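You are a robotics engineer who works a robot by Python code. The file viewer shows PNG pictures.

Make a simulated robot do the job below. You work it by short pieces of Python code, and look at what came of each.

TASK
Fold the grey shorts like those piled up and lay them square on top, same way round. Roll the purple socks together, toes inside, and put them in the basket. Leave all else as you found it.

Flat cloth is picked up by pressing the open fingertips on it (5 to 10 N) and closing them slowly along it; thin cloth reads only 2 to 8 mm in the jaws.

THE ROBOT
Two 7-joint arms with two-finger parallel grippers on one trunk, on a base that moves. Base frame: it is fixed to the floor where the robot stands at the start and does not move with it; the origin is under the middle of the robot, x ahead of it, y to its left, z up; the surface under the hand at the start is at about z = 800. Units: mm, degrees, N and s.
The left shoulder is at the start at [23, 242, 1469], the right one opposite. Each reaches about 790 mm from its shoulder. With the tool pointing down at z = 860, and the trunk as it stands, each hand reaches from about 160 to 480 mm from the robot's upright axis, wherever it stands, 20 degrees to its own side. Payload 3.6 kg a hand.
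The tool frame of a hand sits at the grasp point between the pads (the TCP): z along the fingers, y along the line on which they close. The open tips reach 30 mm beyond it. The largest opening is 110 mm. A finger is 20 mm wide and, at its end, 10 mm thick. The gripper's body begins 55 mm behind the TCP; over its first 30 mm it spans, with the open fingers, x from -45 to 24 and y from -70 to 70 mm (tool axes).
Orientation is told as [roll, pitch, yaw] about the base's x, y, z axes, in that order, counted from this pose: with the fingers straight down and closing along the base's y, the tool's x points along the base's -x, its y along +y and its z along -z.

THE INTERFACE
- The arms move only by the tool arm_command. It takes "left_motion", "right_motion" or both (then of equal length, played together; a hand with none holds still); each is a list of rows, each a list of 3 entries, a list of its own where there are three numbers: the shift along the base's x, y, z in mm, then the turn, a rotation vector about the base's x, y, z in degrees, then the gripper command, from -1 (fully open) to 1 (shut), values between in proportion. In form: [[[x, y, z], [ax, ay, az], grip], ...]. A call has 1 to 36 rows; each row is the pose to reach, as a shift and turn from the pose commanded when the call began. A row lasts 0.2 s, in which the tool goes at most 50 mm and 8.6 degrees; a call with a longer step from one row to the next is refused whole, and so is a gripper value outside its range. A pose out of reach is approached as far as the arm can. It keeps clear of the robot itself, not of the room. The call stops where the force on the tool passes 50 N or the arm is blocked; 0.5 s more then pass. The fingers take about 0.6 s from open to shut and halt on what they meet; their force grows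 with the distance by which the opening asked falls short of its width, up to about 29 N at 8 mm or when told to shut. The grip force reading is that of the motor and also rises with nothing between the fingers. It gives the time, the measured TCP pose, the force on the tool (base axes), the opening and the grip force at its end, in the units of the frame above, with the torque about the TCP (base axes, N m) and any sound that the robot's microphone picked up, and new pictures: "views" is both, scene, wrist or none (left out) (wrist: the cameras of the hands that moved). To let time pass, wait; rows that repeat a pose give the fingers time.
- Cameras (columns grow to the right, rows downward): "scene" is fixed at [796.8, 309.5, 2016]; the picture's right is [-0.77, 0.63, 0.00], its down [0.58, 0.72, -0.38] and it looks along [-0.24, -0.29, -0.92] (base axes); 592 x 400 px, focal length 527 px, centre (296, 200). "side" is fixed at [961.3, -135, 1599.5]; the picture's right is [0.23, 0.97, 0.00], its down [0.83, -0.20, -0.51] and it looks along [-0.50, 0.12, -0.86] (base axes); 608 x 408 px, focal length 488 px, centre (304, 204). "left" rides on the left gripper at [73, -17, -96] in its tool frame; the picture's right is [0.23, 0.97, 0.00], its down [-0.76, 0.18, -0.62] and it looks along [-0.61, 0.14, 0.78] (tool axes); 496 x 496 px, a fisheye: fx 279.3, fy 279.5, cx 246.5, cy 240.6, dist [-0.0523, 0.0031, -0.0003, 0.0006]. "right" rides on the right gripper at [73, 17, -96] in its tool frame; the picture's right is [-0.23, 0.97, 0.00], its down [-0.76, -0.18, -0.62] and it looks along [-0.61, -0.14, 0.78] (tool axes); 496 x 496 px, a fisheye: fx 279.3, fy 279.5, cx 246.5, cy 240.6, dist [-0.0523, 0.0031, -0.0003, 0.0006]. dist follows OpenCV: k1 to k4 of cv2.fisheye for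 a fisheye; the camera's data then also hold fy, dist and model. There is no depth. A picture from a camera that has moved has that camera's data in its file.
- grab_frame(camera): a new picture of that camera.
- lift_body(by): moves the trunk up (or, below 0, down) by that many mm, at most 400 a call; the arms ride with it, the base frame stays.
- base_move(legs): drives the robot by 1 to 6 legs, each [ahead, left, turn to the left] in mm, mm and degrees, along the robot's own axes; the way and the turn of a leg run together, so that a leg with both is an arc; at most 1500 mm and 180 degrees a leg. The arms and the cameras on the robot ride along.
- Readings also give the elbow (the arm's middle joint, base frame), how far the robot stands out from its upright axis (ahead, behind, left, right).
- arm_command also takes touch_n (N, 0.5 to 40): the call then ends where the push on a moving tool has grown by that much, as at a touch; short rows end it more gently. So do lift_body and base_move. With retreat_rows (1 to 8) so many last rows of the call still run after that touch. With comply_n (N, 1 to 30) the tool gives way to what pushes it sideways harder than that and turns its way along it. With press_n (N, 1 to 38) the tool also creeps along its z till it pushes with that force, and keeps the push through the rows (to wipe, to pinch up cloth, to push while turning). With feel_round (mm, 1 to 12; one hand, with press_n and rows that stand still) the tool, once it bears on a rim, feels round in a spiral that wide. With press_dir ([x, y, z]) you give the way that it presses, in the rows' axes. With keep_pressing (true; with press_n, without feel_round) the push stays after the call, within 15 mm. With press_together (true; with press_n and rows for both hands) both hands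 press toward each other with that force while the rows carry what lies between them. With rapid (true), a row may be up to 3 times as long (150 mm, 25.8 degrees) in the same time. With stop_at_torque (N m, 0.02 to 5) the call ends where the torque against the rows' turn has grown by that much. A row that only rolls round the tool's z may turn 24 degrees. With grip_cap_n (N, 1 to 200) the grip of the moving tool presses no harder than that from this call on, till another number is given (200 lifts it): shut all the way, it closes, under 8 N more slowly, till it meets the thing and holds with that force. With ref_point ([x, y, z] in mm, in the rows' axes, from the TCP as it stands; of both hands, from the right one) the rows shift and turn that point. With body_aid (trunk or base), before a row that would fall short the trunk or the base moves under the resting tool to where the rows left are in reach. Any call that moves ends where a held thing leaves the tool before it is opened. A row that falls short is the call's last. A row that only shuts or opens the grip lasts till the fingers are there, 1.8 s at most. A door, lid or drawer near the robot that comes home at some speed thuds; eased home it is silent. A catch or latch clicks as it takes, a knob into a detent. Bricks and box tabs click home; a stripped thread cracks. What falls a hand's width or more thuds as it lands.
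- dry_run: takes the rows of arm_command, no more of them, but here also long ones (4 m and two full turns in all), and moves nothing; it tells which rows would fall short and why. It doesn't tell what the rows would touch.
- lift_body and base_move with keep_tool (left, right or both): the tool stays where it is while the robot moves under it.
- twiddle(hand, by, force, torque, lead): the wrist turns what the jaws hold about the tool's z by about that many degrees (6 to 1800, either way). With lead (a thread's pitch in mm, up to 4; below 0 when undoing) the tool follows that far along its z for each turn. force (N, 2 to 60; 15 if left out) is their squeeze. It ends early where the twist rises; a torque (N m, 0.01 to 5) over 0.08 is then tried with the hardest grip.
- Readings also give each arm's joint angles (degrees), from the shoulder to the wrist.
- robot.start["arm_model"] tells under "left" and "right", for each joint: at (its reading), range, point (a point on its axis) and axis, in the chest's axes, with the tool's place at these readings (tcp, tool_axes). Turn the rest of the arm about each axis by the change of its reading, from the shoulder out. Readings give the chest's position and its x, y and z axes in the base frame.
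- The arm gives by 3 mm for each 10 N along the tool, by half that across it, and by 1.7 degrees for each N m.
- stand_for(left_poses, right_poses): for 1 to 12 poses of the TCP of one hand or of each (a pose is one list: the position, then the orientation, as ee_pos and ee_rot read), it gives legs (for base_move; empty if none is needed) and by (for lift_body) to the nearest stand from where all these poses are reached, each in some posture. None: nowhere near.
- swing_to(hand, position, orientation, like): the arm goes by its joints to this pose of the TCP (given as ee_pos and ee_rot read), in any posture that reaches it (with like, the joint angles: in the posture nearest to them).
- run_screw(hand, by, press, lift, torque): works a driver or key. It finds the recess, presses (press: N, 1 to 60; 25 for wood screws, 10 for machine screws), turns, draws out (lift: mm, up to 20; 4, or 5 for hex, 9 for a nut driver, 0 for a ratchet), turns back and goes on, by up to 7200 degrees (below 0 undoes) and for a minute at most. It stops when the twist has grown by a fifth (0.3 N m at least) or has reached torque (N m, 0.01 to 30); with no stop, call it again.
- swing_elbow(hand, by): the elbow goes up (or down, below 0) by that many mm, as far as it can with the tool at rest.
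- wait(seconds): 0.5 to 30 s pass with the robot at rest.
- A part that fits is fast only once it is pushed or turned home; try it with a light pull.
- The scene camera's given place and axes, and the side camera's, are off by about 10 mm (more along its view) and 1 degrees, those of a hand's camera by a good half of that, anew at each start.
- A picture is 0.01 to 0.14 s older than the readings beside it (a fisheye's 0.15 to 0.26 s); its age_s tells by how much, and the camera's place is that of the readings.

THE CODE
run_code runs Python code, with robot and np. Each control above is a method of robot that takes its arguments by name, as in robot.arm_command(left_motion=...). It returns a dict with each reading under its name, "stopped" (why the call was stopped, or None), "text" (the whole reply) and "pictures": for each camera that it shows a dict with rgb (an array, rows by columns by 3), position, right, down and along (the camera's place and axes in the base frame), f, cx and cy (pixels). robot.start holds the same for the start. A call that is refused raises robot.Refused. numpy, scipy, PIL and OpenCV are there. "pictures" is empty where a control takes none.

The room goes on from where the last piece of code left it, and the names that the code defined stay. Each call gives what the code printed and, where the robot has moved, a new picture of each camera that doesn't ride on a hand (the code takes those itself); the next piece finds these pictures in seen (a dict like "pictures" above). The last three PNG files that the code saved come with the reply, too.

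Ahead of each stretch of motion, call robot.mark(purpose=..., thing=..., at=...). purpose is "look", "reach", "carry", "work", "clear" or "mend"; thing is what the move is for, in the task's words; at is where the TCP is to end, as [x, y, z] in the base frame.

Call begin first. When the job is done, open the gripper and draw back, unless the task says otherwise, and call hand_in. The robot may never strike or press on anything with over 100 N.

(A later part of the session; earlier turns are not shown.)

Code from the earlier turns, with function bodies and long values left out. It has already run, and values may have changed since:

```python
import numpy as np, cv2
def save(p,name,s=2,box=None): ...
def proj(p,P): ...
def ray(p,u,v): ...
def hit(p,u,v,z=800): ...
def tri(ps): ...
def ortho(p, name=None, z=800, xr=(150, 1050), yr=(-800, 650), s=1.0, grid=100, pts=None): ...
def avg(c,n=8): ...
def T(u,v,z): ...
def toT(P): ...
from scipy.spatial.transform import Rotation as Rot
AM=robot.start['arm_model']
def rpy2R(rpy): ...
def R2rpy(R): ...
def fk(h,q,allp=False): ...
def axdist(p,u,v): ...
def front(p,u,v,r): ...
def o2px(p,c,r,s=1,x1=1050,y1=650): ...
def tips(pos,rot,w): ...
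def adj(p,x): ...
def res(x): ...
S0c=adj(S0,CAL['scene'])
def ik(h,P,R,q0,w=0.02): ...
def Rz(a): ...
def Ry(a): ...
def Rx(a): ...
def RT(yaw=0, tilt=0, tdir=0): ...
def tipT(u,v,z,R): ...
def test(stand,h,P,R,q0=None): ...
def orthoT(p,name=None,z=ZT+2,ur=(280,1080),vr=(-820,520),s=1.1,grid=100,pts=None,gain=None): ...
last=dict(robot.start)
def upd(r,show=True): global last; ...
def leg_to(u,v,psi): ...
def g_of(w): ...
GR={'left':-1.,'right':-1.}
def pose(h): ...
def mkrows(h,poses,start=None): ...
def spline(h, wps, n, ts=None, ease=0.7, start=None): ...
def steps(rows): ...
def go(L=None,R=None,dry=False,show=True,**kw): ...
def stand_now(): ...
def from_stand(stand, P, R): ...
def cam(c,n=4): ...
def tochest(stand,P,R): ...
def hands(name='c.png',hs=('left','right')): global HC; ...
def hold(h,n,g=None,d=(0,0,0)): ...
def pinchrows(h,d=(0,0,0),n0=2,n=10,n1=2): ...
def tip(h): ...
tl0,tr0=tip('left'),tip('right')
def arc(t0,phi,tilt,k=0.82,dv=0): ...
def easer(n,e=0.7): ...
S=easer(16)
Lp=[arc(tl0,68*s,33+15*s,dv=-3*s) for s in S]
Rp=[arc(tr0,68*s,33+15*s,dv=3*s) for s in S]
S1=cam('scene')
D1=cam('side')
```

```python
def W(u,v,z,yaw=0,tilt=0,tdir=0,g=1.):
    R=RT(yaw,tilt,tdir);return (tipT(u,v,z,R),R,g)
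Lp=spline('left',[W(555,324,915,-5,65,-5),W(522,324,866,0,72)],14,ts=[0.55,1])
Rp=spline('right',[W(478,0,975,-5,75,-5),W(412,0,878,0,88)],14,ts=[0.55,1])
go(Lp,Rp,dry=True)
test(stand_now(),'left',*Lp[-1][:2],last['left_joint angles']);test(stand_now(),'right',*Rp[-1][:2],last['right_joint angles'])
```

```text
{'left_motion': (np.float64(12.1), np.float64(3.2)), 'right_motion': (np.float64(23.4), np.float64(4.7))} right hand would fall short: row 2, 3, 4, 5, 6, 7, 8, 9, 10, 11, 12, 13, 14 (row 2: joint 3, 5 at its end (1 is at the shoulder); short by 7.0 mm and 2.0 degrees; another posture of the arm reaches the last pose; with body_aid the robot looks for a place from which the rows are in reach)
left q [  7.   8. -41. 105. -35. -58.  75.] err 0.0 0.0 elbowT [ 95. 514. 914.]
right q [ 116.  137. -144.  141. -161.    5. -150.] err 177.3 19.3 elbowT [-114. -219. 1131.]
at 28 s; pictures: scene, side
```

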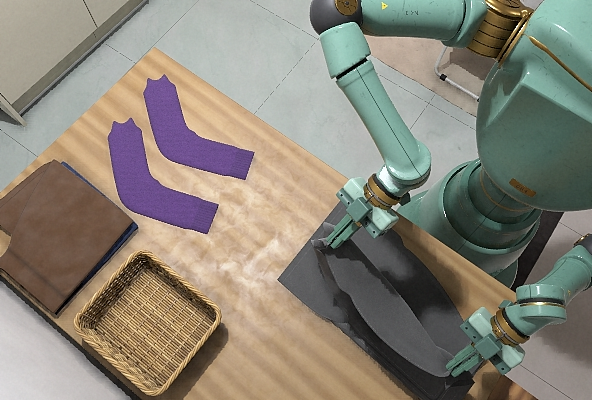

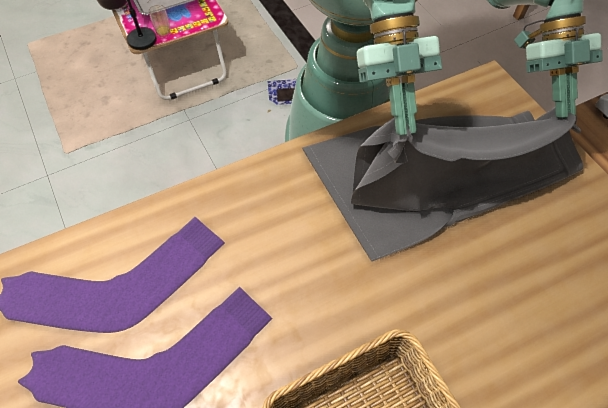

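```python
AX={h:np.array(AM[h]['axis'])/np.linalg.norm(AM[h]['axis'],axis=1)[:,None] for h in AM}
PT={h:np.array(AM[h]['point']) for h in AM}
def rod(a,t):
    K=np.array([[0,-a[2],a[1]],[a[2],0,-a[0]],[-a[1],a[0],0]]);return np.eye(3)+np.sin(t)*K+(1-np.cos(t))*K@K
def fkj(h,q):
    m=AM[h];R=np.eye(3);t=np.zeros(3);pts=[];ax=[]
    for i in range(7):
        a=AX[h][i];p=PT[h][i];pts.append(R@p+t);ax.append(R@a)
        Ri=rod(a,np.radians(q[i]-m['at'][i]));t=R@(p-Ri@p)+t;R=R@Ri
    P=R@np.array(m['tcp'])+t;Rt=R@np.array(m['tool_axes']).T
    pts=np.array(pts);ax=np.array(ax)
    J=np.vstack([np.cross(ax,P-pts).T,300*ax.T])*np.pi/180
    return P,Rt,J,pts
def solve(h,q,P,R,it=30,lim=False):
    q=np.array(q,float);rg=np.array(AM[h]['range'])
    for i in range(it):
        p,r,J,pts=fkj(h,q);e=np.r_[P-p,300*Rot.from_matrix(R@r.T).as_rotvec()]
        if np.linalg.norm(e)<0.3: break
        dq=J.T@np.linalg.solve(J@J.T+0.02*np.eye(6),e);m=np.abs(dq).max()
        q=q+dq*min(1,15/m)
        if lim: q=np.clip(q,rg[:,0]+1,rg[:,1]-1)
    return q,np.linalg.norm(e)
def margin(h,q):
    rg=np.array(AM[h]['range']);return np.minimum(q-rg[:,0],rg[:,1]-q).min()
def sweep(h,q0,stand,P,R,n=14,step=12):
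    p,r,Rc,o=tochest(stand,P,R);q0,e=solve(h,q0,p,r)
    for sg in (1,-1):
        q=q0.copy();prev=None
        for i in range(n):
            J=fkj(h,q)[2];nv=np.linalg.svd(J)[2][-1]
            if prev is None: nv=nv*sg
            elif nv@prev<0: nv=-nv
            prev=nv;q,e=solve(h,q+nv*step,p,r)
            print(sg,np.round(q),round(margin(h,q)),np.round(toT(Rc@fkj(h,q)[3][3]+o)))
sweep('right',last['right_joint angles'],stand_now(),*pose('right'),n=10,step=18)
def allik(h,stand,P,R,n=60,seed=0):
    p,r,Rc,o=tochest(stand,P,R);rg=np.array(AM[h]['range']);rs=np.random.RandomState(seed);out=[]
    for i in range(n):
        q,e=solve(h,rs.uniform(rg[:,0]+15,rg[:,1]-15),p,r,60,True)
        if e<1: out.append((margin(h,q),q,toT(Rc@fkj(h,q)[3][3]+o)))
    out.sort(key=lambda a:-a[0]);return out
for m,q,el in allik('right',stand_now(),*Rp[-1][:2])[:8]: print(round(m),np.round(q),np.round(el))
```

```text
1 [ 129.   42. -138.  126. -160.   78.  -87.] 4 [ 302. -182. 1338.]
1 [ 135.   35. -147.  126. -157.   71.  -77.] 0 [ 304. -155. 1371.]
1 [ 140.   28. -155.  126. -155.   63.  -67.] -8 [ 305. -122. 1400.]
1 [ 143.   19. -162.  126. -154.   55.  -55.] -15 [ 305.  -83. 1424.]
1 [ 146.   11. -168.  126. -156.   48.  -43.] -21 [ 303.  -41. 1440.]
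1 [ 147.    3. -173.  126. -159.   42.  -29.] -26 [ 300.    1. 1449.]
1 [ 148.   -5. -177.  126. -165.   38.  -16.] -30 [ 296.   39. 1450.]
1 [ 148.  -12. -181.  126. -172.   35.   -2.] -34 [ 292.   74. 1446.]
1 [ 147.  -18. -185.  126. -180.   33.   12.] -38 [ 288.  105. 1439.]
1 [ 147.  -24. -189.  126. -189.   33.   26.] -42 [ 284.  134. 1428.]
-1 [ 112.   51. -118.  126. -167.   91. -104.] -3 [ 296. -214. 1272.]
-1 [ 103.   53. -107.  126. -171.   96. -112.] -7 [ 292. -221. 1241.]
-1 [  93.   54.  -96.  126. -176.  101. -119.] -12 [ 288. -225. 1211.]
-1 [  83.   54.  -84.  126. -180.  106. -126.] -16 [ 284. -225. 1182.]
-1 [  74.   53.  -73.  126. -185.  111. -134.] -21 [ 280. -222. 1152.]
-1 [  65.   51.  -62.  126. -190.  115. -142.] -26 [ 275. -214. 1122.]
-1 [  56.   47.  -52.  126. -197.  120. -151.] -33 [ 269. -202. 1092.]
-1 [  49.   42.  -43.  126. -204.  124. -160.] -40 [ 263. -185. 1061.]
-1 [  43.   36.  -34.  126. -211.  128. -171.] -47 [ 256. -162. 1030.]
-1 [  38.   29.  -27.  126. -219.  131. -182.] -55 [ 249. -131. 1002.]
26 [-31.   6.  -2. 118.  39.  11. -41.] [-86. -27. 962.]
26 [-31.   6.  -2. 118.  36.  11. -38.] [-86. -24. 962.]
26 [-30.  17. -10. 118.  66.  22. -68.] [-75. -78. 967.]
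26 [-31.   9.  -4. 118.  51.  14. -53.] [-84. -42. 963.]
26 [-22.  38. -29. 118.  78.  50. -82.] [ -17. -172.  989.]
26 [-17.  43. -36. 118.  78.  58. -85.] [   7. -193.  997.]
26 [-26.  29. -20. 118. -86. -38. 121.] [ -47. -136.  978.]
26 [  49.   54. -119.  118.   77.  116.  -96.] [ 210. -227. 1065.]
at 28 s; pictures: none, as the robot has not moved
```

```python
def track(h,q,stand,poses,verbose=False):
    rg=np.array(AM[h]['range']);q=np.array(q,float);out=[]
    def cost(q):
        m=np.minimum(q-rg[:,0],rg[:,1]-q);return np.sum(np.exp(-m/8))
    for P,R,*_ in poses:
        p,r,Rc,o=tochest(stand,P,R);q,e=solve(h,q,p,r)
        for k in range(3):
            nv=np.linalg.svd(fkj(h,q)[2])[2][-1];best=(cost(q),q)
            for sg in (1,-1):
                q2,e2=solve(h,q+sg*nv*5,p,r)
                if e2<1 and cost(q2)<best[0]-1e-3: best=(cost(q2),q2)
            q=best[1]
        out.append((margin(h,q),e,q.copy(),toT(Rc@fkj(h,q)[3][3]+o)))
        if verbose: print(round(out[-1][0]),round(e),np.round(q),np.round(out[-1][3]))
    return out
for stand in [stand_now(),(-80,248,0.8,1228),(16,248,20,1228),(-60,248,20,1228),(16,248,0.8,1380)]:
  for tilt in (30,45,60,75):
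    s=''
    for yaw in (0,15,30):
        Rp=spline('right',[W(412,0,878,yaw,tilt,yaw)],10)
        o=track('right',last['right_joint angles'],stand,Rp);s+=' | yaw %d m %d e %d q %s'%(yaw,o[-1][0],o[-1][1],np.round(o[-1][2]).astype(int))
    print(np.round(stand),tilt,s)
```

```text
[  16.  248.    1. 1228.] 30  | yaw 0 m -12 e 0 q [  98   60 -131  138 -177   77 -101] | yaw 15 m -5 e 0 q [  67   72  -96  136 -170   70 -132] | yaw 30 m 7 e 0 q [  70   76  -97  133 -156   56 -149]
[  16.  248.    1. 1228.] 45  | yaw 0 m -44 e 0 q [  85   61 -130  140 -209   88  -96] | yaw 15 m -33 e 0 q [  48   75  -88  138 -197   62 -117] | yaw 30 m -16 e 0 q [  40   80  -77  134 -180   39 -130]
[  16.  248.    1. 1228.] 60  | yaw 0 m -47 e 0 q [  98  -22 -195  137 -212  124  -16] | yaw 15 m -67 e 0 q [  43   75  -95  135 -232   61  -95] | yaw 30 m -64 e 0 q [  27   81  -75  130 -229   32  -88]
[  16.  248.    1. 1228.] 75  | yaw 0 m -53 e 0 q [  83  -28 -201  128 -211  148  -24] | yaw 15 m -99 e 0 q [  45   70 -107  126 -264   73  -79] | yaw 30 m -110 e 0 q [  20   76  -76  121 -274   43  -57]
[ -80.  248.    1. 1228.] 30  | yaw 0 m 4 e 0 q [  99   53 -126  119 -159   65 -107] | yaw 15 m 11 e 0 q [  90   60 -114  118 -153   57 -130] | yaw 30 m 23 e 0 q [  96   62 -121  115 -138   43 -148]
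[ -80.  248.    1. 1228.] 45  | yaw 0 m -26 e 0 q [  85   57 -118  124 -190   73 -100] | yaw 15 m -14 e 0 q [  52   66  -79  122 -178   56 -129] | yaw 30 m 9 e 0 q [  47   69  -71  118 -155   39 -152]
[ -80.  248.    1. 1228.] 60  | yaw 0 m -45 e 0 q [ 109   -3 -184  123 -209   96  -24] | yaw 15 m -45 e 0 q [  41   67  -77  121 -210   48 -105] | yaw 30 m -23 e 0 q [  29   69  -60  116 -188   21 -120]
[ -80.  248.    1. 1228.] 75  | yaw 0 m -46 e 0 q [  96  -15 -193  117 -210  122  -23] | yaw 15 m -82 e 0 q [  36   64  -80  115 -247   52  -79] | yaw 30 m -98 e 0 q [  11   63  -46  109 -263   16  -54]
[  16  248   20 1228] 30  | yaw 0 m -27 e 0 q [  98   94 -142  149 -191   79 -105] | yaw 15 m -13 e 0 q [ 118  114 -153  147 -177   67 -139] | yaw 30 m 0 e 0 q [ 100  111 -137  143 -163   50 -149]
[  16  248   20 1228] 45  | yaw 0 m -63 e 0 q [  57   88 -118  148 -228   91  -91] | yaw 15 m -25 e 0 q [ 122  136 -161  145 -190   51 -146] | yaw 30 m -4 e 0 q [ 115  133 -152  141 -163   35 -165]
[  16  248   20 1228] 60  | yaw 0 m -93 e 0 q [  15   80  -88  142 -258  105  -93] | yaw 15 m -36 e 0 q [ 122  152 -164  139 -200   25 -140] | yaw 30 m -10 e 0 q [ 117  143 -157  134 -159    9 -167]
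[  16  248   20 1228] 75  | yaw 0 m -120 e 0 q [  30   72 -110  132 -285  127  -98] | yaw 15 m -114 e 0 q [ 121  134 -180  129 -279   45  -69] | yaw 30 m -15 e 0 q [ 121  148 -163  124 -162  -16 -159]
[ -60  248   20 1228] 30  | yaw 0 m -10 e 0 q [  57   89  -89  137 -174   72 -110] | yaw 15 m -2 e 0 q [  86   94 -118  135 -166   57 -124] | yaw 30 m 12 e 0 q [  79   97 -111  131 -152   43 -144]
[ -60  248   20 1228] 45  | yaw 0 m -43 e 0 q [  46   87  -92  139 -207   78  -94] | yaw 15 m -25 e 0 q [ 129  112 -164  136 -189   53 -126] | yaw 30 m -6 e 0 q [ 123  116 -153  131 -162   34 -151]
[ -60  248   20 1228] 60  | yaw 0 m -74 e 0 q [  45   82 -103  136 -239   92  -87] | yaw 15 m -53 e 0 q [ 130  123 -171  133 -218   41 -108] | yaw 30 m -12 e 0 q [ 129  131 -160  127 -164   15 -155]
[ -60  248   20 1228] 75  | yaw 0 m -77 e 0 q [  85    4 -195  128 -241  166  -49] | yaw 15 m -104 e 0 q [  20   83  -87  124 -268   83  -70] | yaw 30 m -24 e 0 q [ 135  143 -163  118 -188   -8 -131]
[  16.  248.    1. 1380.] 30  | yaw 0 m -28 e 0 q [  61   53 -114  113 -192   67  -97] | yaw 15 m -21 e 0 q [  43   59  -91  112 -185   54 -122] | yaw 30 m -8 e 0 q [  45   62  -91  109 -173   40 -138]
[  16.  248.    1. 1380.] 45  | yaw 0 m -43 e 0 q [  86   -2 -183  111 -207   91  -23] | yaw 15 m -56 e 0 q [  84   -9 -197  110 -220   95  -18] | yaw 30 m -47 e 0 q [  33   63  -86  106 -211   28 -102]
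[  16.  248.    1. 1380.] 60  | yaw 0 m -45 e 0 q [  74  -12 -193  104 -207  115  -22] | yaw 15 m -57 e 0 q [  71  -14 -205  103 -221  120  -22] | yaw 30 m -70 e 0 q [  66  -16 -218   98 -235  127  -24]
[  16.  248.    1. 1380.] 75  | yaw 0 m -49 e 0 q [  63  -14 -197   92 -210  133  -32] | yaw 15 m -62 e 0 q [  59  -14 -209   90 -223  139  -32] | yaw 30 m -74 e 0 q [  55  -14 -221   85 -237  147  -34]
at 28 s; pictures: none, as the robot has not moved
```

```python
for tilt in (35,45,55,65):
    s=''
    for td in (35,45,55):
        Rp=spline('right',[W(395,0,855,15,tilt,td)],10)
        o=track('right',last['right_joint angles'],stand_now(),Rp);s+=' | td %d m %d/%d q %s'%(td,min(a[0] for a in o),o[-1][0],np.round(o[-1][2]).astype(int))
    print(tilt,s,np.round(o[-1][3]))
for tilt,td,yw in [(40,40,20),(50,45,25),(55,50,30)]:
    Rp=spline('right',[W(490,0,980,yw-5,tilt-3,td-8),W(410,0,872,yw,tilt,td)],14,ts=[0.55,1]);go(None,Rp,dry=True)
```

```text
35  | td 35 m -7/2 q [  39   78  -74  132 -161   46 -133] | td 45 m -3/14 q [  44   79  -77  129 -145   39 -141] | td 55 m 0/18 q [  76   79 -109  125 -127   31 -147] [ 162. -291. 1186.]
45  | td 35 m -18/-17 q [  32   80  -73  131 -181   31 -112] | td 45 m -8/9 q [  32   82  -71  127 -155   21 -127] | td 55 m -3/20 q [  76   81 -116  123 -117   12 -151] [ 150. -295. 1188.]
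55  | td 35 m -54/-54 q [  21   81  -69  128 -218   24  -77] | td 45 m -34/-33 q [  10   81  -54  123 -198    7  -83] | td 55 m -7/23 q [  78   81 -124  118 -136   -8 -125] [ 150. -294. 1186.]
65  | td 35 m -96/-96 q [  10   78  -62  123 -261   27  -42] | td 45 m -126/-126 q [  30   80  -81  118 -291   21    1] | td 55 m -46/-22 q [  -6   74  -35  112 -187  -20  -80] [  86. -287. 1123.]
{'right_motion': (np.float64(25.2), np.float64(6.4))} every row is in reach
{'right_motion': (np.float64(25.2), np.float64(7.2))} every row is in reach
{'right_motion': (np.float64(25.1), np.float64(8.2))} every row is in reach
at 28 s; pictures: scene, side
```

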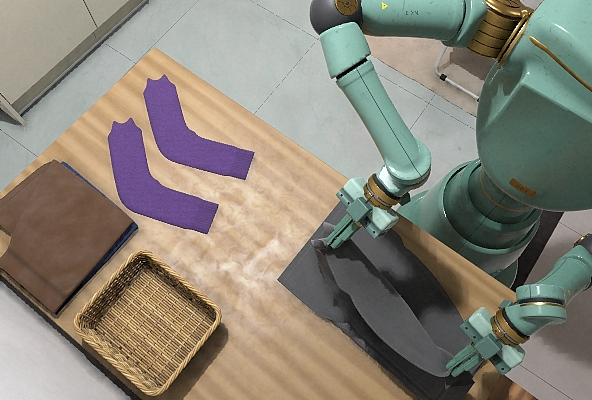

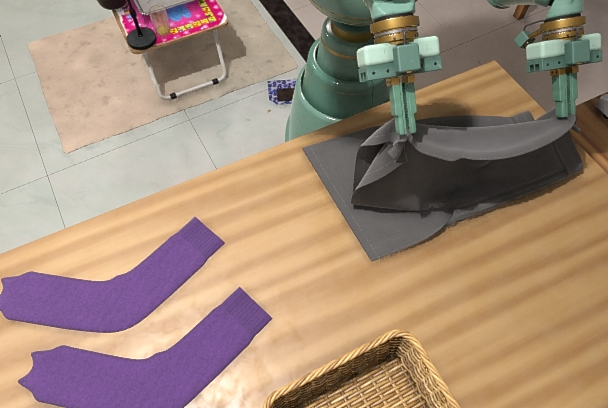

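```python
Lp=spline('left',[W(555,324,915,-5,65,-5),W(522,324,866,0,72)],16,ts=[0.55,1])
Rp=spline('right',[W(490,0,980,20,47,37),W(410,0,872,25,50,45)],16,ts=[0.55,1])
r=go(Lp,Rp)
def look(ur=(280,760),vr=(-250,520),s=1.6,z=812,gain=None,hs=('left','right')):
    global S1,D1
    S1=cam('scene');D1=cam('side');orthoT(S1,'a.png',z=z,ur=ur,vr=vr,s=s,gain=gain);orthoT(D1,'b.png',z=z,ur=ur,vr=vr,s=s,gain=gain)
    if hs: hands(hs=hs)
look(gain=(20,1.5))
```

```text
t 31.7 stopped: None
  left T [493.3 323.6 875.5] rot [0.5, -71.9, 12.7] F [0.1, -2.4, -0.4] w 4.2 gf 18.4 q [0, -2, -32, 105, -39, -47, 61] elb [ 63. 468. 914.]
  right T [394.1 -15.8 891.2] rot [21.9, -46.1, 28.9] F [0.8, 1.8, -0.9] w 3.2 gf 29.0 q [50, 83, -89, 126, -165, 13, -122] elb [ 131. -296. 1177.]
  base [ 16. 248.] 0.8 chest z 1228.1
  NOTE ["left joints allow a turn about the tool's z of: [350.0, 0.0]", "right joints allow a turn about the tool's z of: [360.0, -50.0]"]
at 32 s; pictures: scene, side, a.png, b.png, c.png
```

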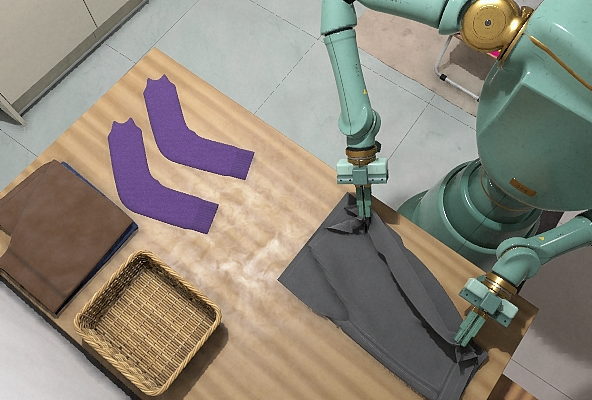

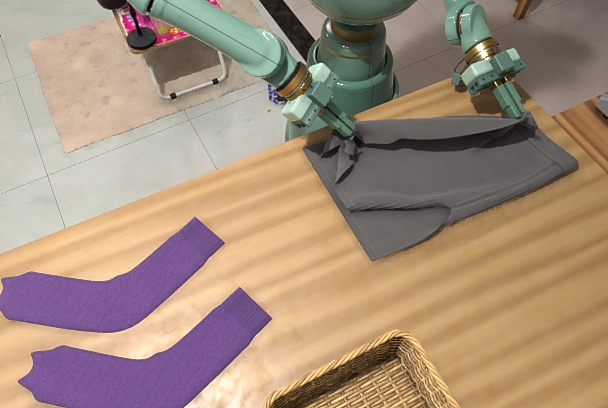

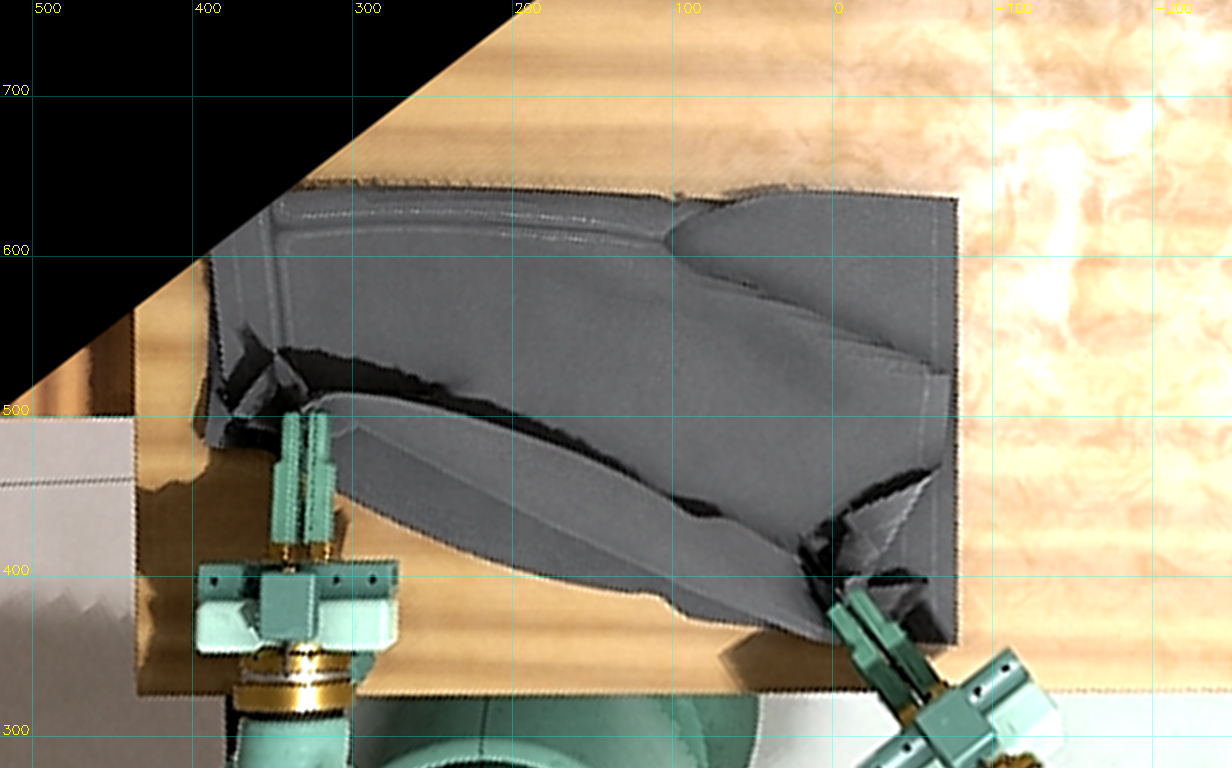

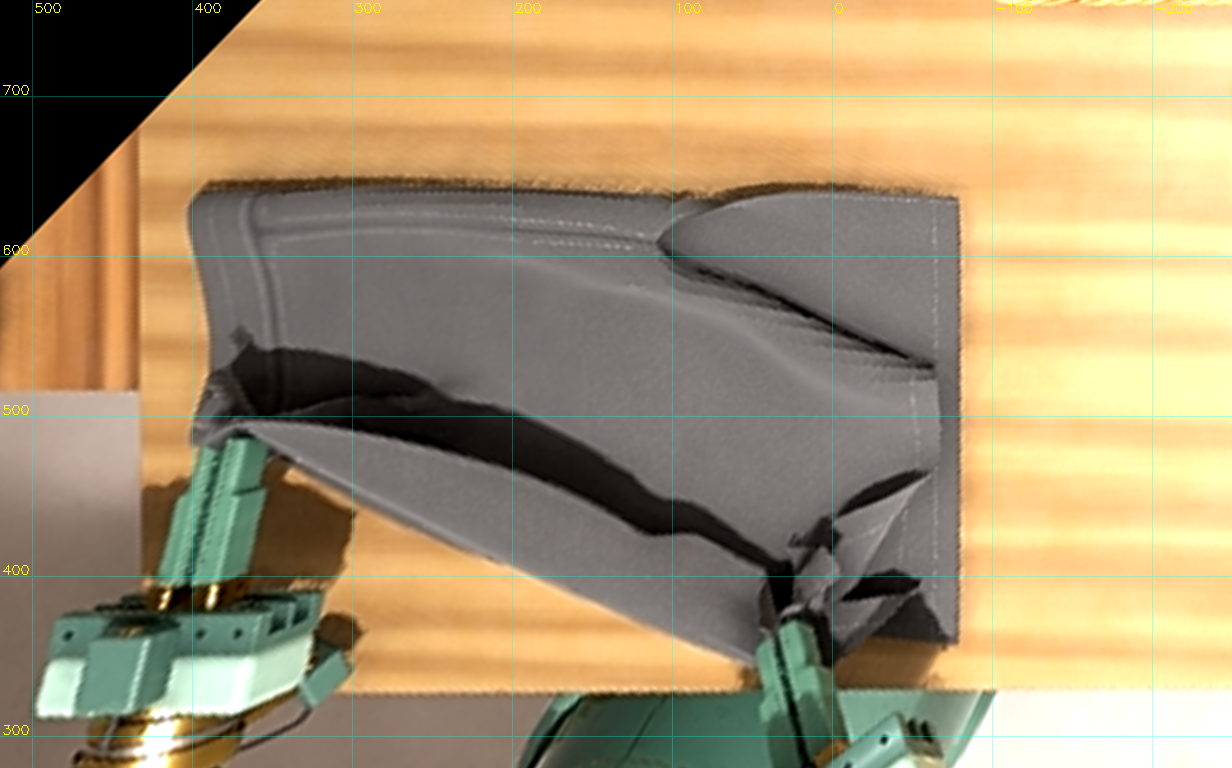

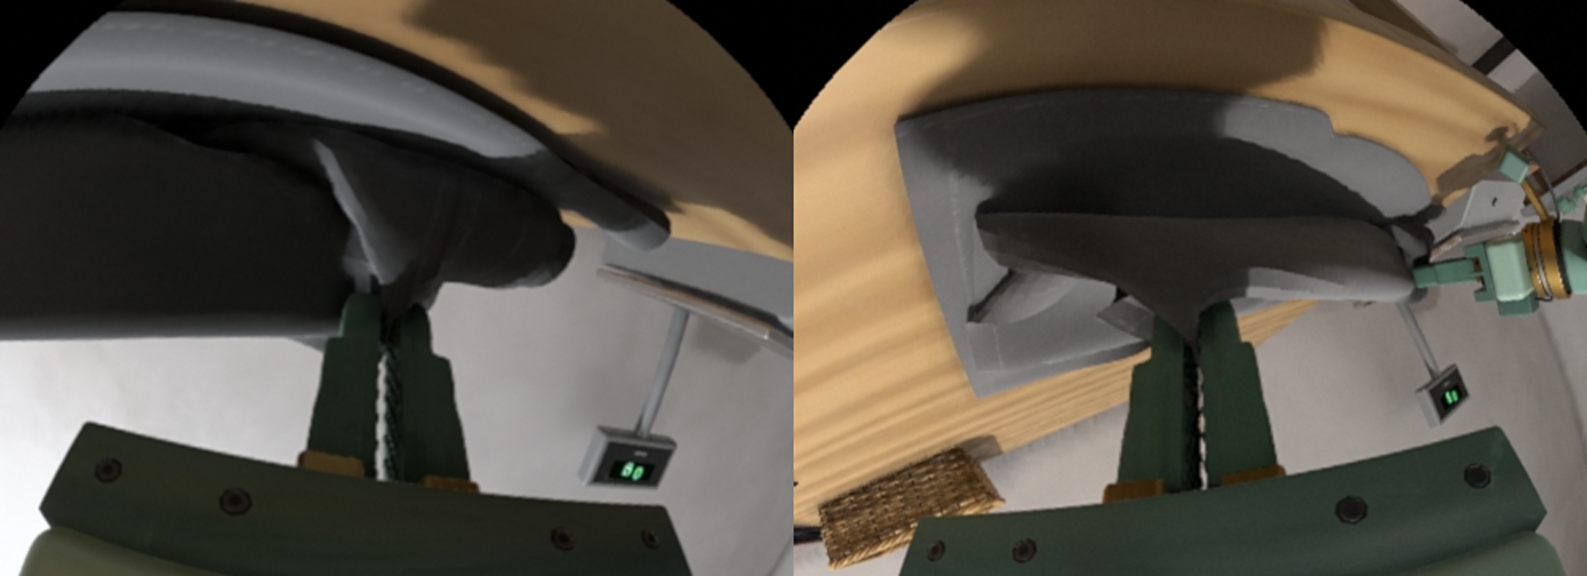

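```python
Lp=spline('left',[W(600,324,945,0,70),W(662,324,1015,0,68),W(700,324,990,0,66)],20,ts=[0.4,0.78,1],ease=0.6)
for ap in [(10,60,20),(15,62,30),(0,50,10)]:
    Rp=spline('right',[W(545,0,1005,20,52,38),W(662,0,1125,*ap),W(700,0,1100,*ap)],20,ts=[0.4,0.78,1],ease=0.6)
    go(Lp,Rp,dry=True)
    o=track('right',last['right_joint angles'],stand_now(),Rp);print([round(a[0]) for a in o],np.round(o[-1][2]))
```

```text
{'left_motion': (np.float64(19.2), np.float64(0.4)), 'right_motion': (np.float64(33.5), np.float64(3.9))} every row is in reach
[11, 18, 19, 19, 20, 21, 23, 23, 24, 28, 30, 32, 29, 28, 29, 31, 31, 32, 31, 31] [ 104.   55. -104.   95. -133.   34. -134.]
{'left_motion': (np.float64(19.2), np.float64(0.4)), 'right_motion': (np.float64(33.5), np.float64(2.8))} every row is in reach
[10, 18, 18, 19, 20, 21, 23, 23, 23, 22, 24, 25, 26, 25, 24, 21, 19, 18, 17, 16] [ 111.   55. -115.   90.  -98.   18. -156.]
{'left_motion': (np.float64(19.2), np.float64(0.4)), 'right_motion': (np.float64(34.6), np.float64(5.6))} every row is in reach
[10, 19, 19, 19, 20, 22, 23, 23, 24, 28, 30, 32, 30, 30, 31, 32, 32, 32, 32, 32] [ 110.   49. -106.   93. -132.   52. -133.]
at 32 s; pictures: scene, side
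```

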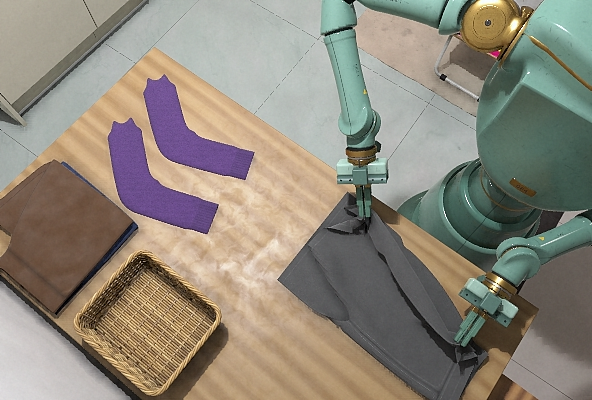

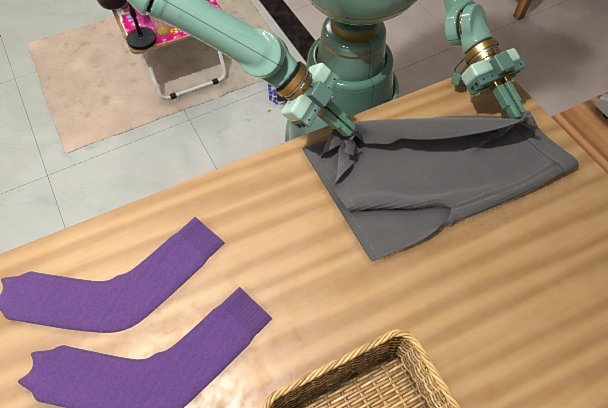

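```python
robot.mark(purpose='mend',thing='grey shorts: lift the flap so the crease returns to the centre seam',at=list(T(680,0,1110)))
Lp=spline('left',[W(600,324,940,0,70),W(668,324,1005,0,68),W(703,324,988,0,66)],20,ts=[0.4,0.8,1],ease=0.6)
Rp=spline('right',[W(545,0,1000,20,52,38),W(668,0,1115,10,60,20),W(703,0,1098,10,60,20)],20,ts=[0.4,0.8,1],ease=0.6)
r=go(Lp,Rp);look(ur=(330,810),gain=(20,1.5))
```

```text
t 37.1 stopped: None
  left T [ 675.9  324.6 1000.2] rot [-0.4, -66.5, 13.2] F [0.3, -0.6, -0.5] w 4.2 gf 18.1 q [37, -10, -21, 85, -6, -64, 43] elb [251. 430. 975.]
  right T [ 678.4   -9.5 1112.4] rot [17.2, -58.7, 13.4] F [0.2, 0.6, -1.5] w 3.2 gf 29.1 q [89, 55, -83, 95, -135, 42, -146] elb [ 284. -228. 1203.]
  base [ 16. 248.] 0.8 chest z 1228.1
  NOTE ["left joints allow a turn about the tool's z of: [320.0, -10.0]", "right joints allow a turn about the tool's z of: [360.0, -100.0]"]
at 38 s; pictures: scene, side, a.png, b.png, c.png
```

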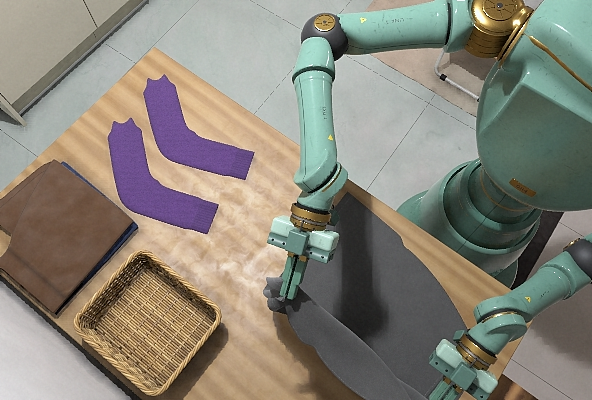

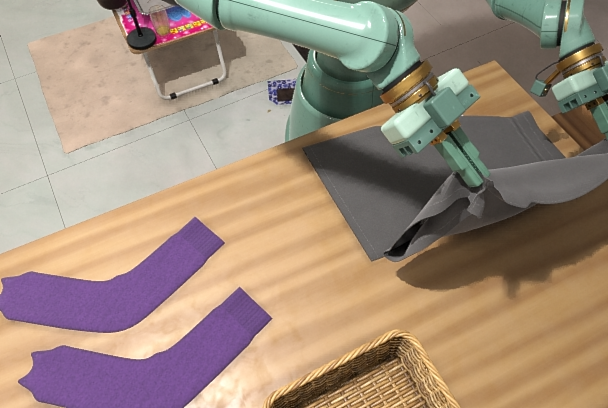

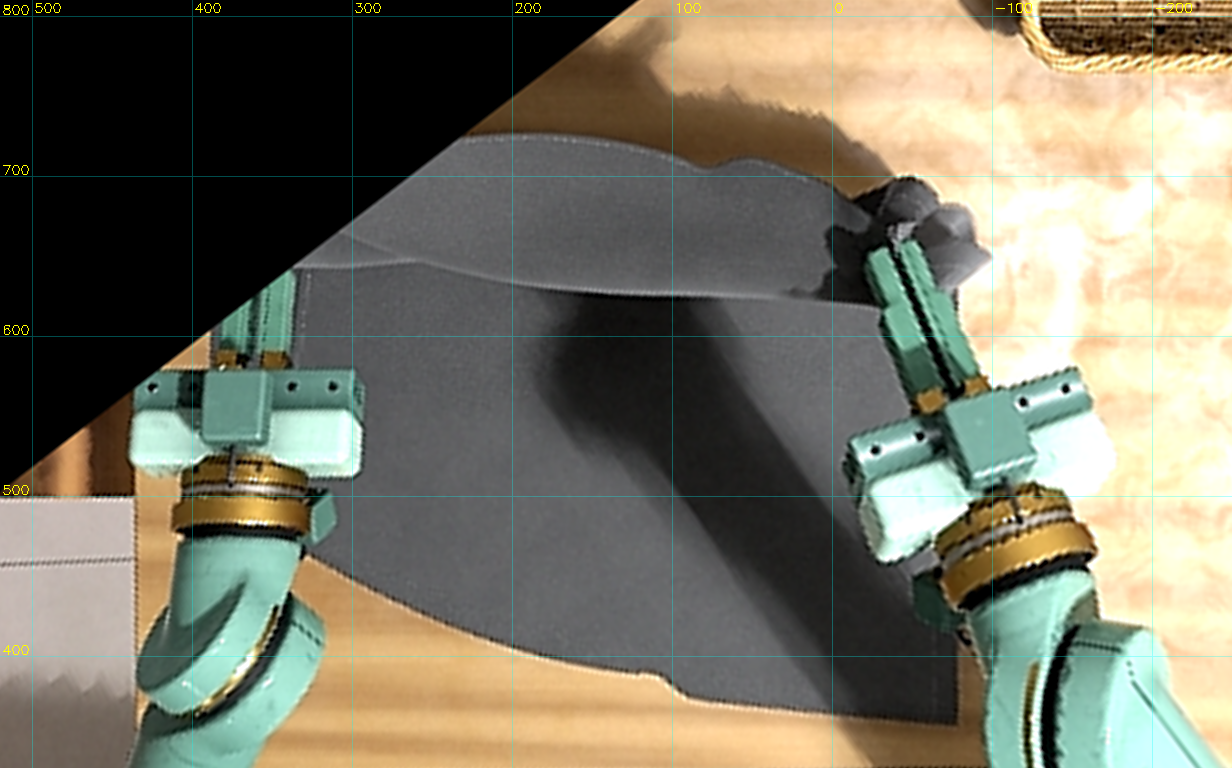

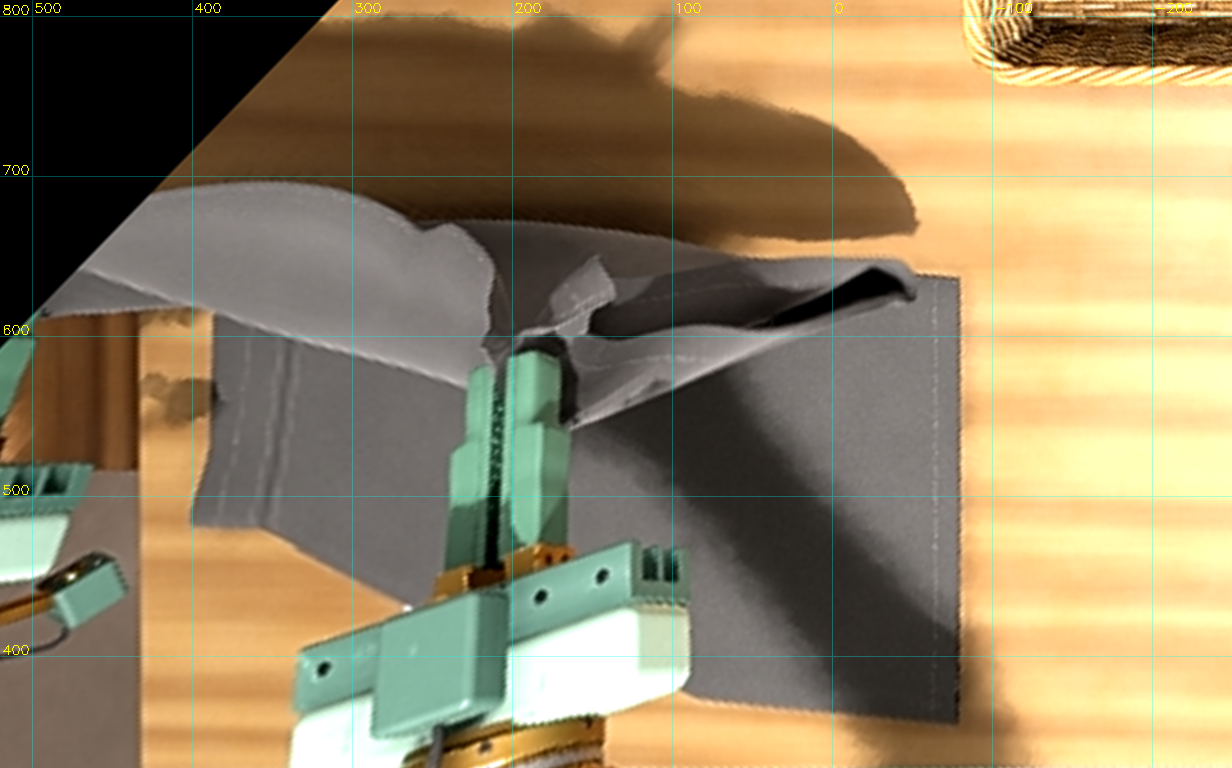

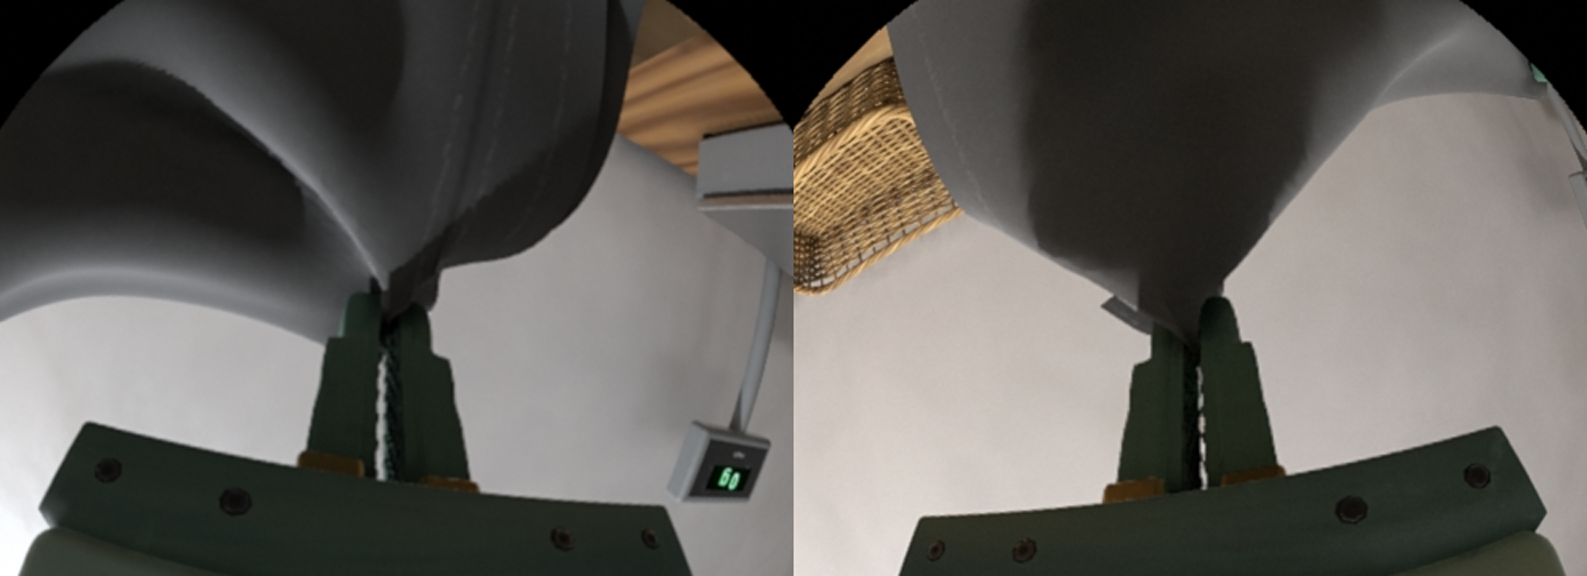

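```python
robot.mark(purpose='work',thing='grey shorts: fold far leg onto near leg',at=list(T(400,-15,860)))
Lp=spline('left',[W(640,324,925,0,68),W(575,324,862,0,66),W(530,324,842,0,63)],20,ts=[0.25,0.52,1],ease=0.6)
Rp=spline('right',[W(640,0,1030,14,56,28),W(575,0,962,18,52,36),W(440,-2,842,22,48,45)],20,ts=[0.25,0.52,1],ease=0.6)
go(Lp,Rp,dry=True)
r=go(Lp,Rp);look(gain=(20,1.5))
```

```text
{'left_motion': (np.float64(24.3), np.float64(0.6)), 'right_motion': (np.float64(22.7), np.float64(1.9))} every row is in reach
t 42.8 stopped: None
  left T [503.  324.1 856.1] rot [0.2, -62.6, 13.0] F [0.8, -1.1, 0.0] w 4.2 gf 17.9 q [3, -4, -29, 103, -24, -55, 52] elb [ 79. 458. 914.]
  right T [423.6 -17.7 862.8] rot [23.5, -42.6, 25.4] F [0.7, 0.6, -1.0] w 3.2 gf 28.8 q [49, 76, -86, 118, -147, 15, -136] elb [ 154. -287. 1152.]
  base [ 16. 248.] 0.8 chest z 1227.3
  NOTE ["left joints allow a turn about the tool's z of: [350.0, 0.0]", "right joints allow a turn about the tool's z of: [360.0, -50.0]"]
at 43 s; pictures: scene, side, a.png, b.png, c.png
```

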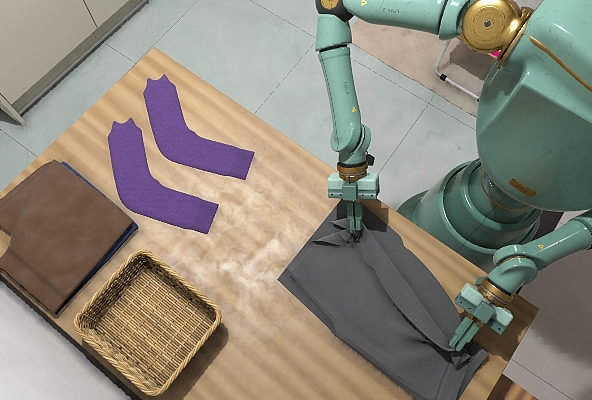

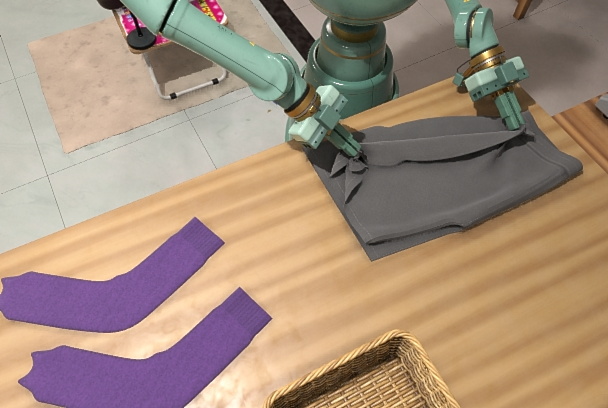

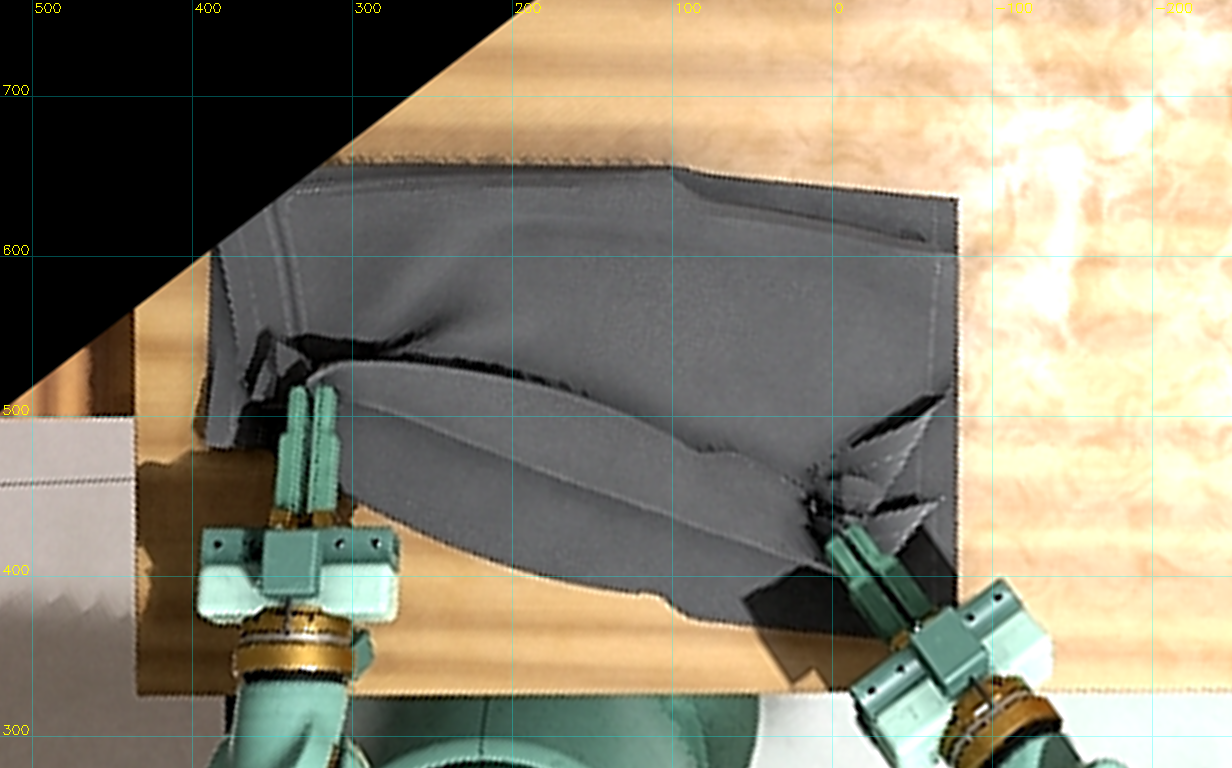

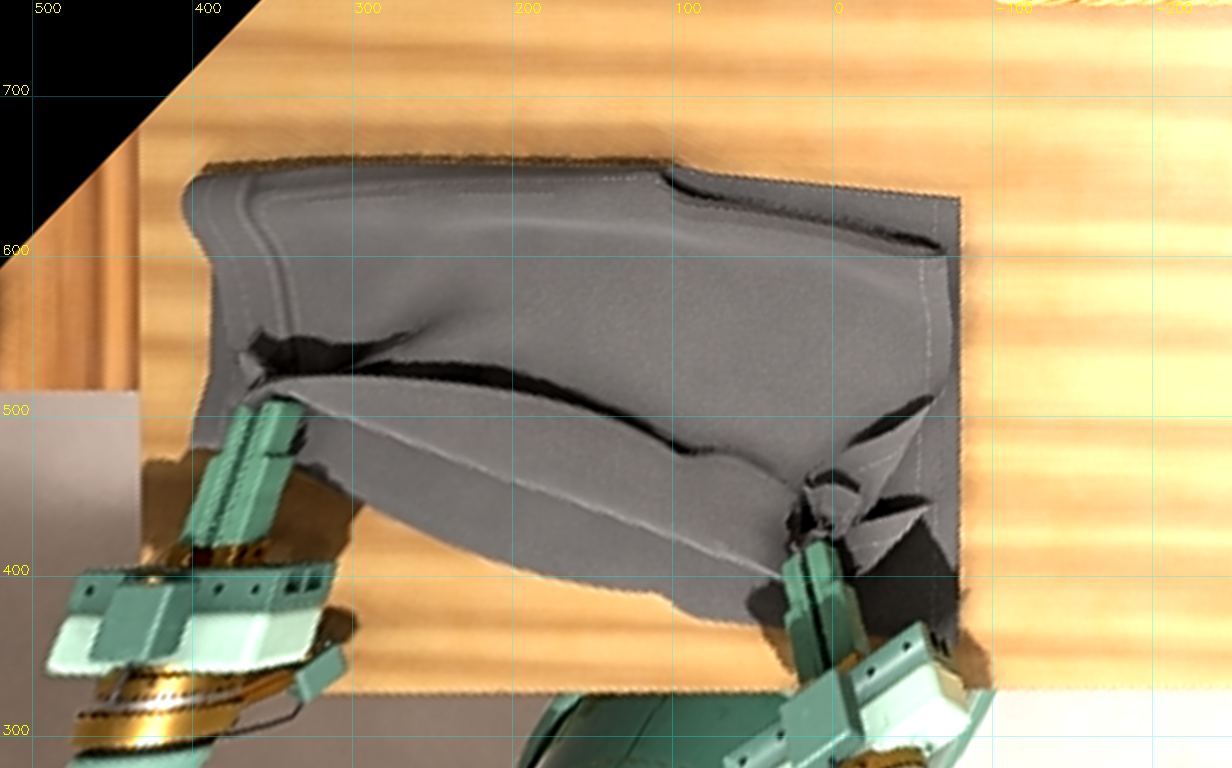

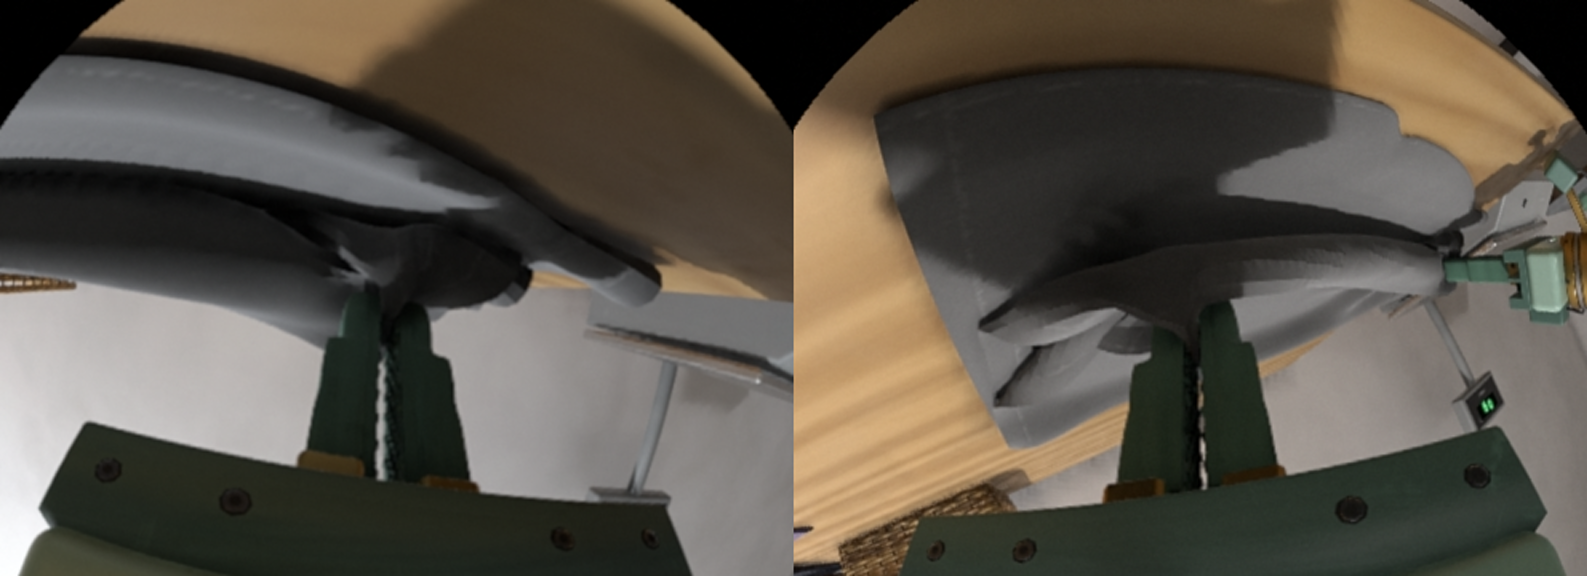

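```python
Lp=spline('left',[W(497,327,848,0,70)],8)
Rp=spline('right',[W(385,-6,838,25,50,48)],8)
go(Lp,Rp,dry=True)
r=go(Lp,Rp);look(gain=(20,1.5))
```

```text
{'left_motion': (np.float64(5.7), np.float64(1.2)), 'right_motion': (np.float64(9.1), np.float64(0.7))} every row is in reach
t 44.8 stopped: None
  left T [468.2 326.  857.9] rot [-0.9, -69.8, 13.9] F [0.1, -3.6, -0.7] w 4.2 gf 17.9 q [-4, -1, -32, 106, -40, -46, 62] elb [ 39. 472. 915.]
  right T [370.8 -21.6 857.1] rot [24.8, -45.2, 27.9] F [1.2, 3.4, -0.7] w 3.2 gf 29.0 q [20, 81, -64, 122, -159, 7, -129] elb [ 113. -294. 1156.]
  base [ 16. 248.] 0.8 chest z 1227.7
  NOTE ["left joints allow a turn about the tool's z of: [360.0, 0.0]", "right joints allow a turn about the tool's z of: [360.0, -40.0]"]
at 45 s; pictures: scene, side, a.png, b.png, c.png
```

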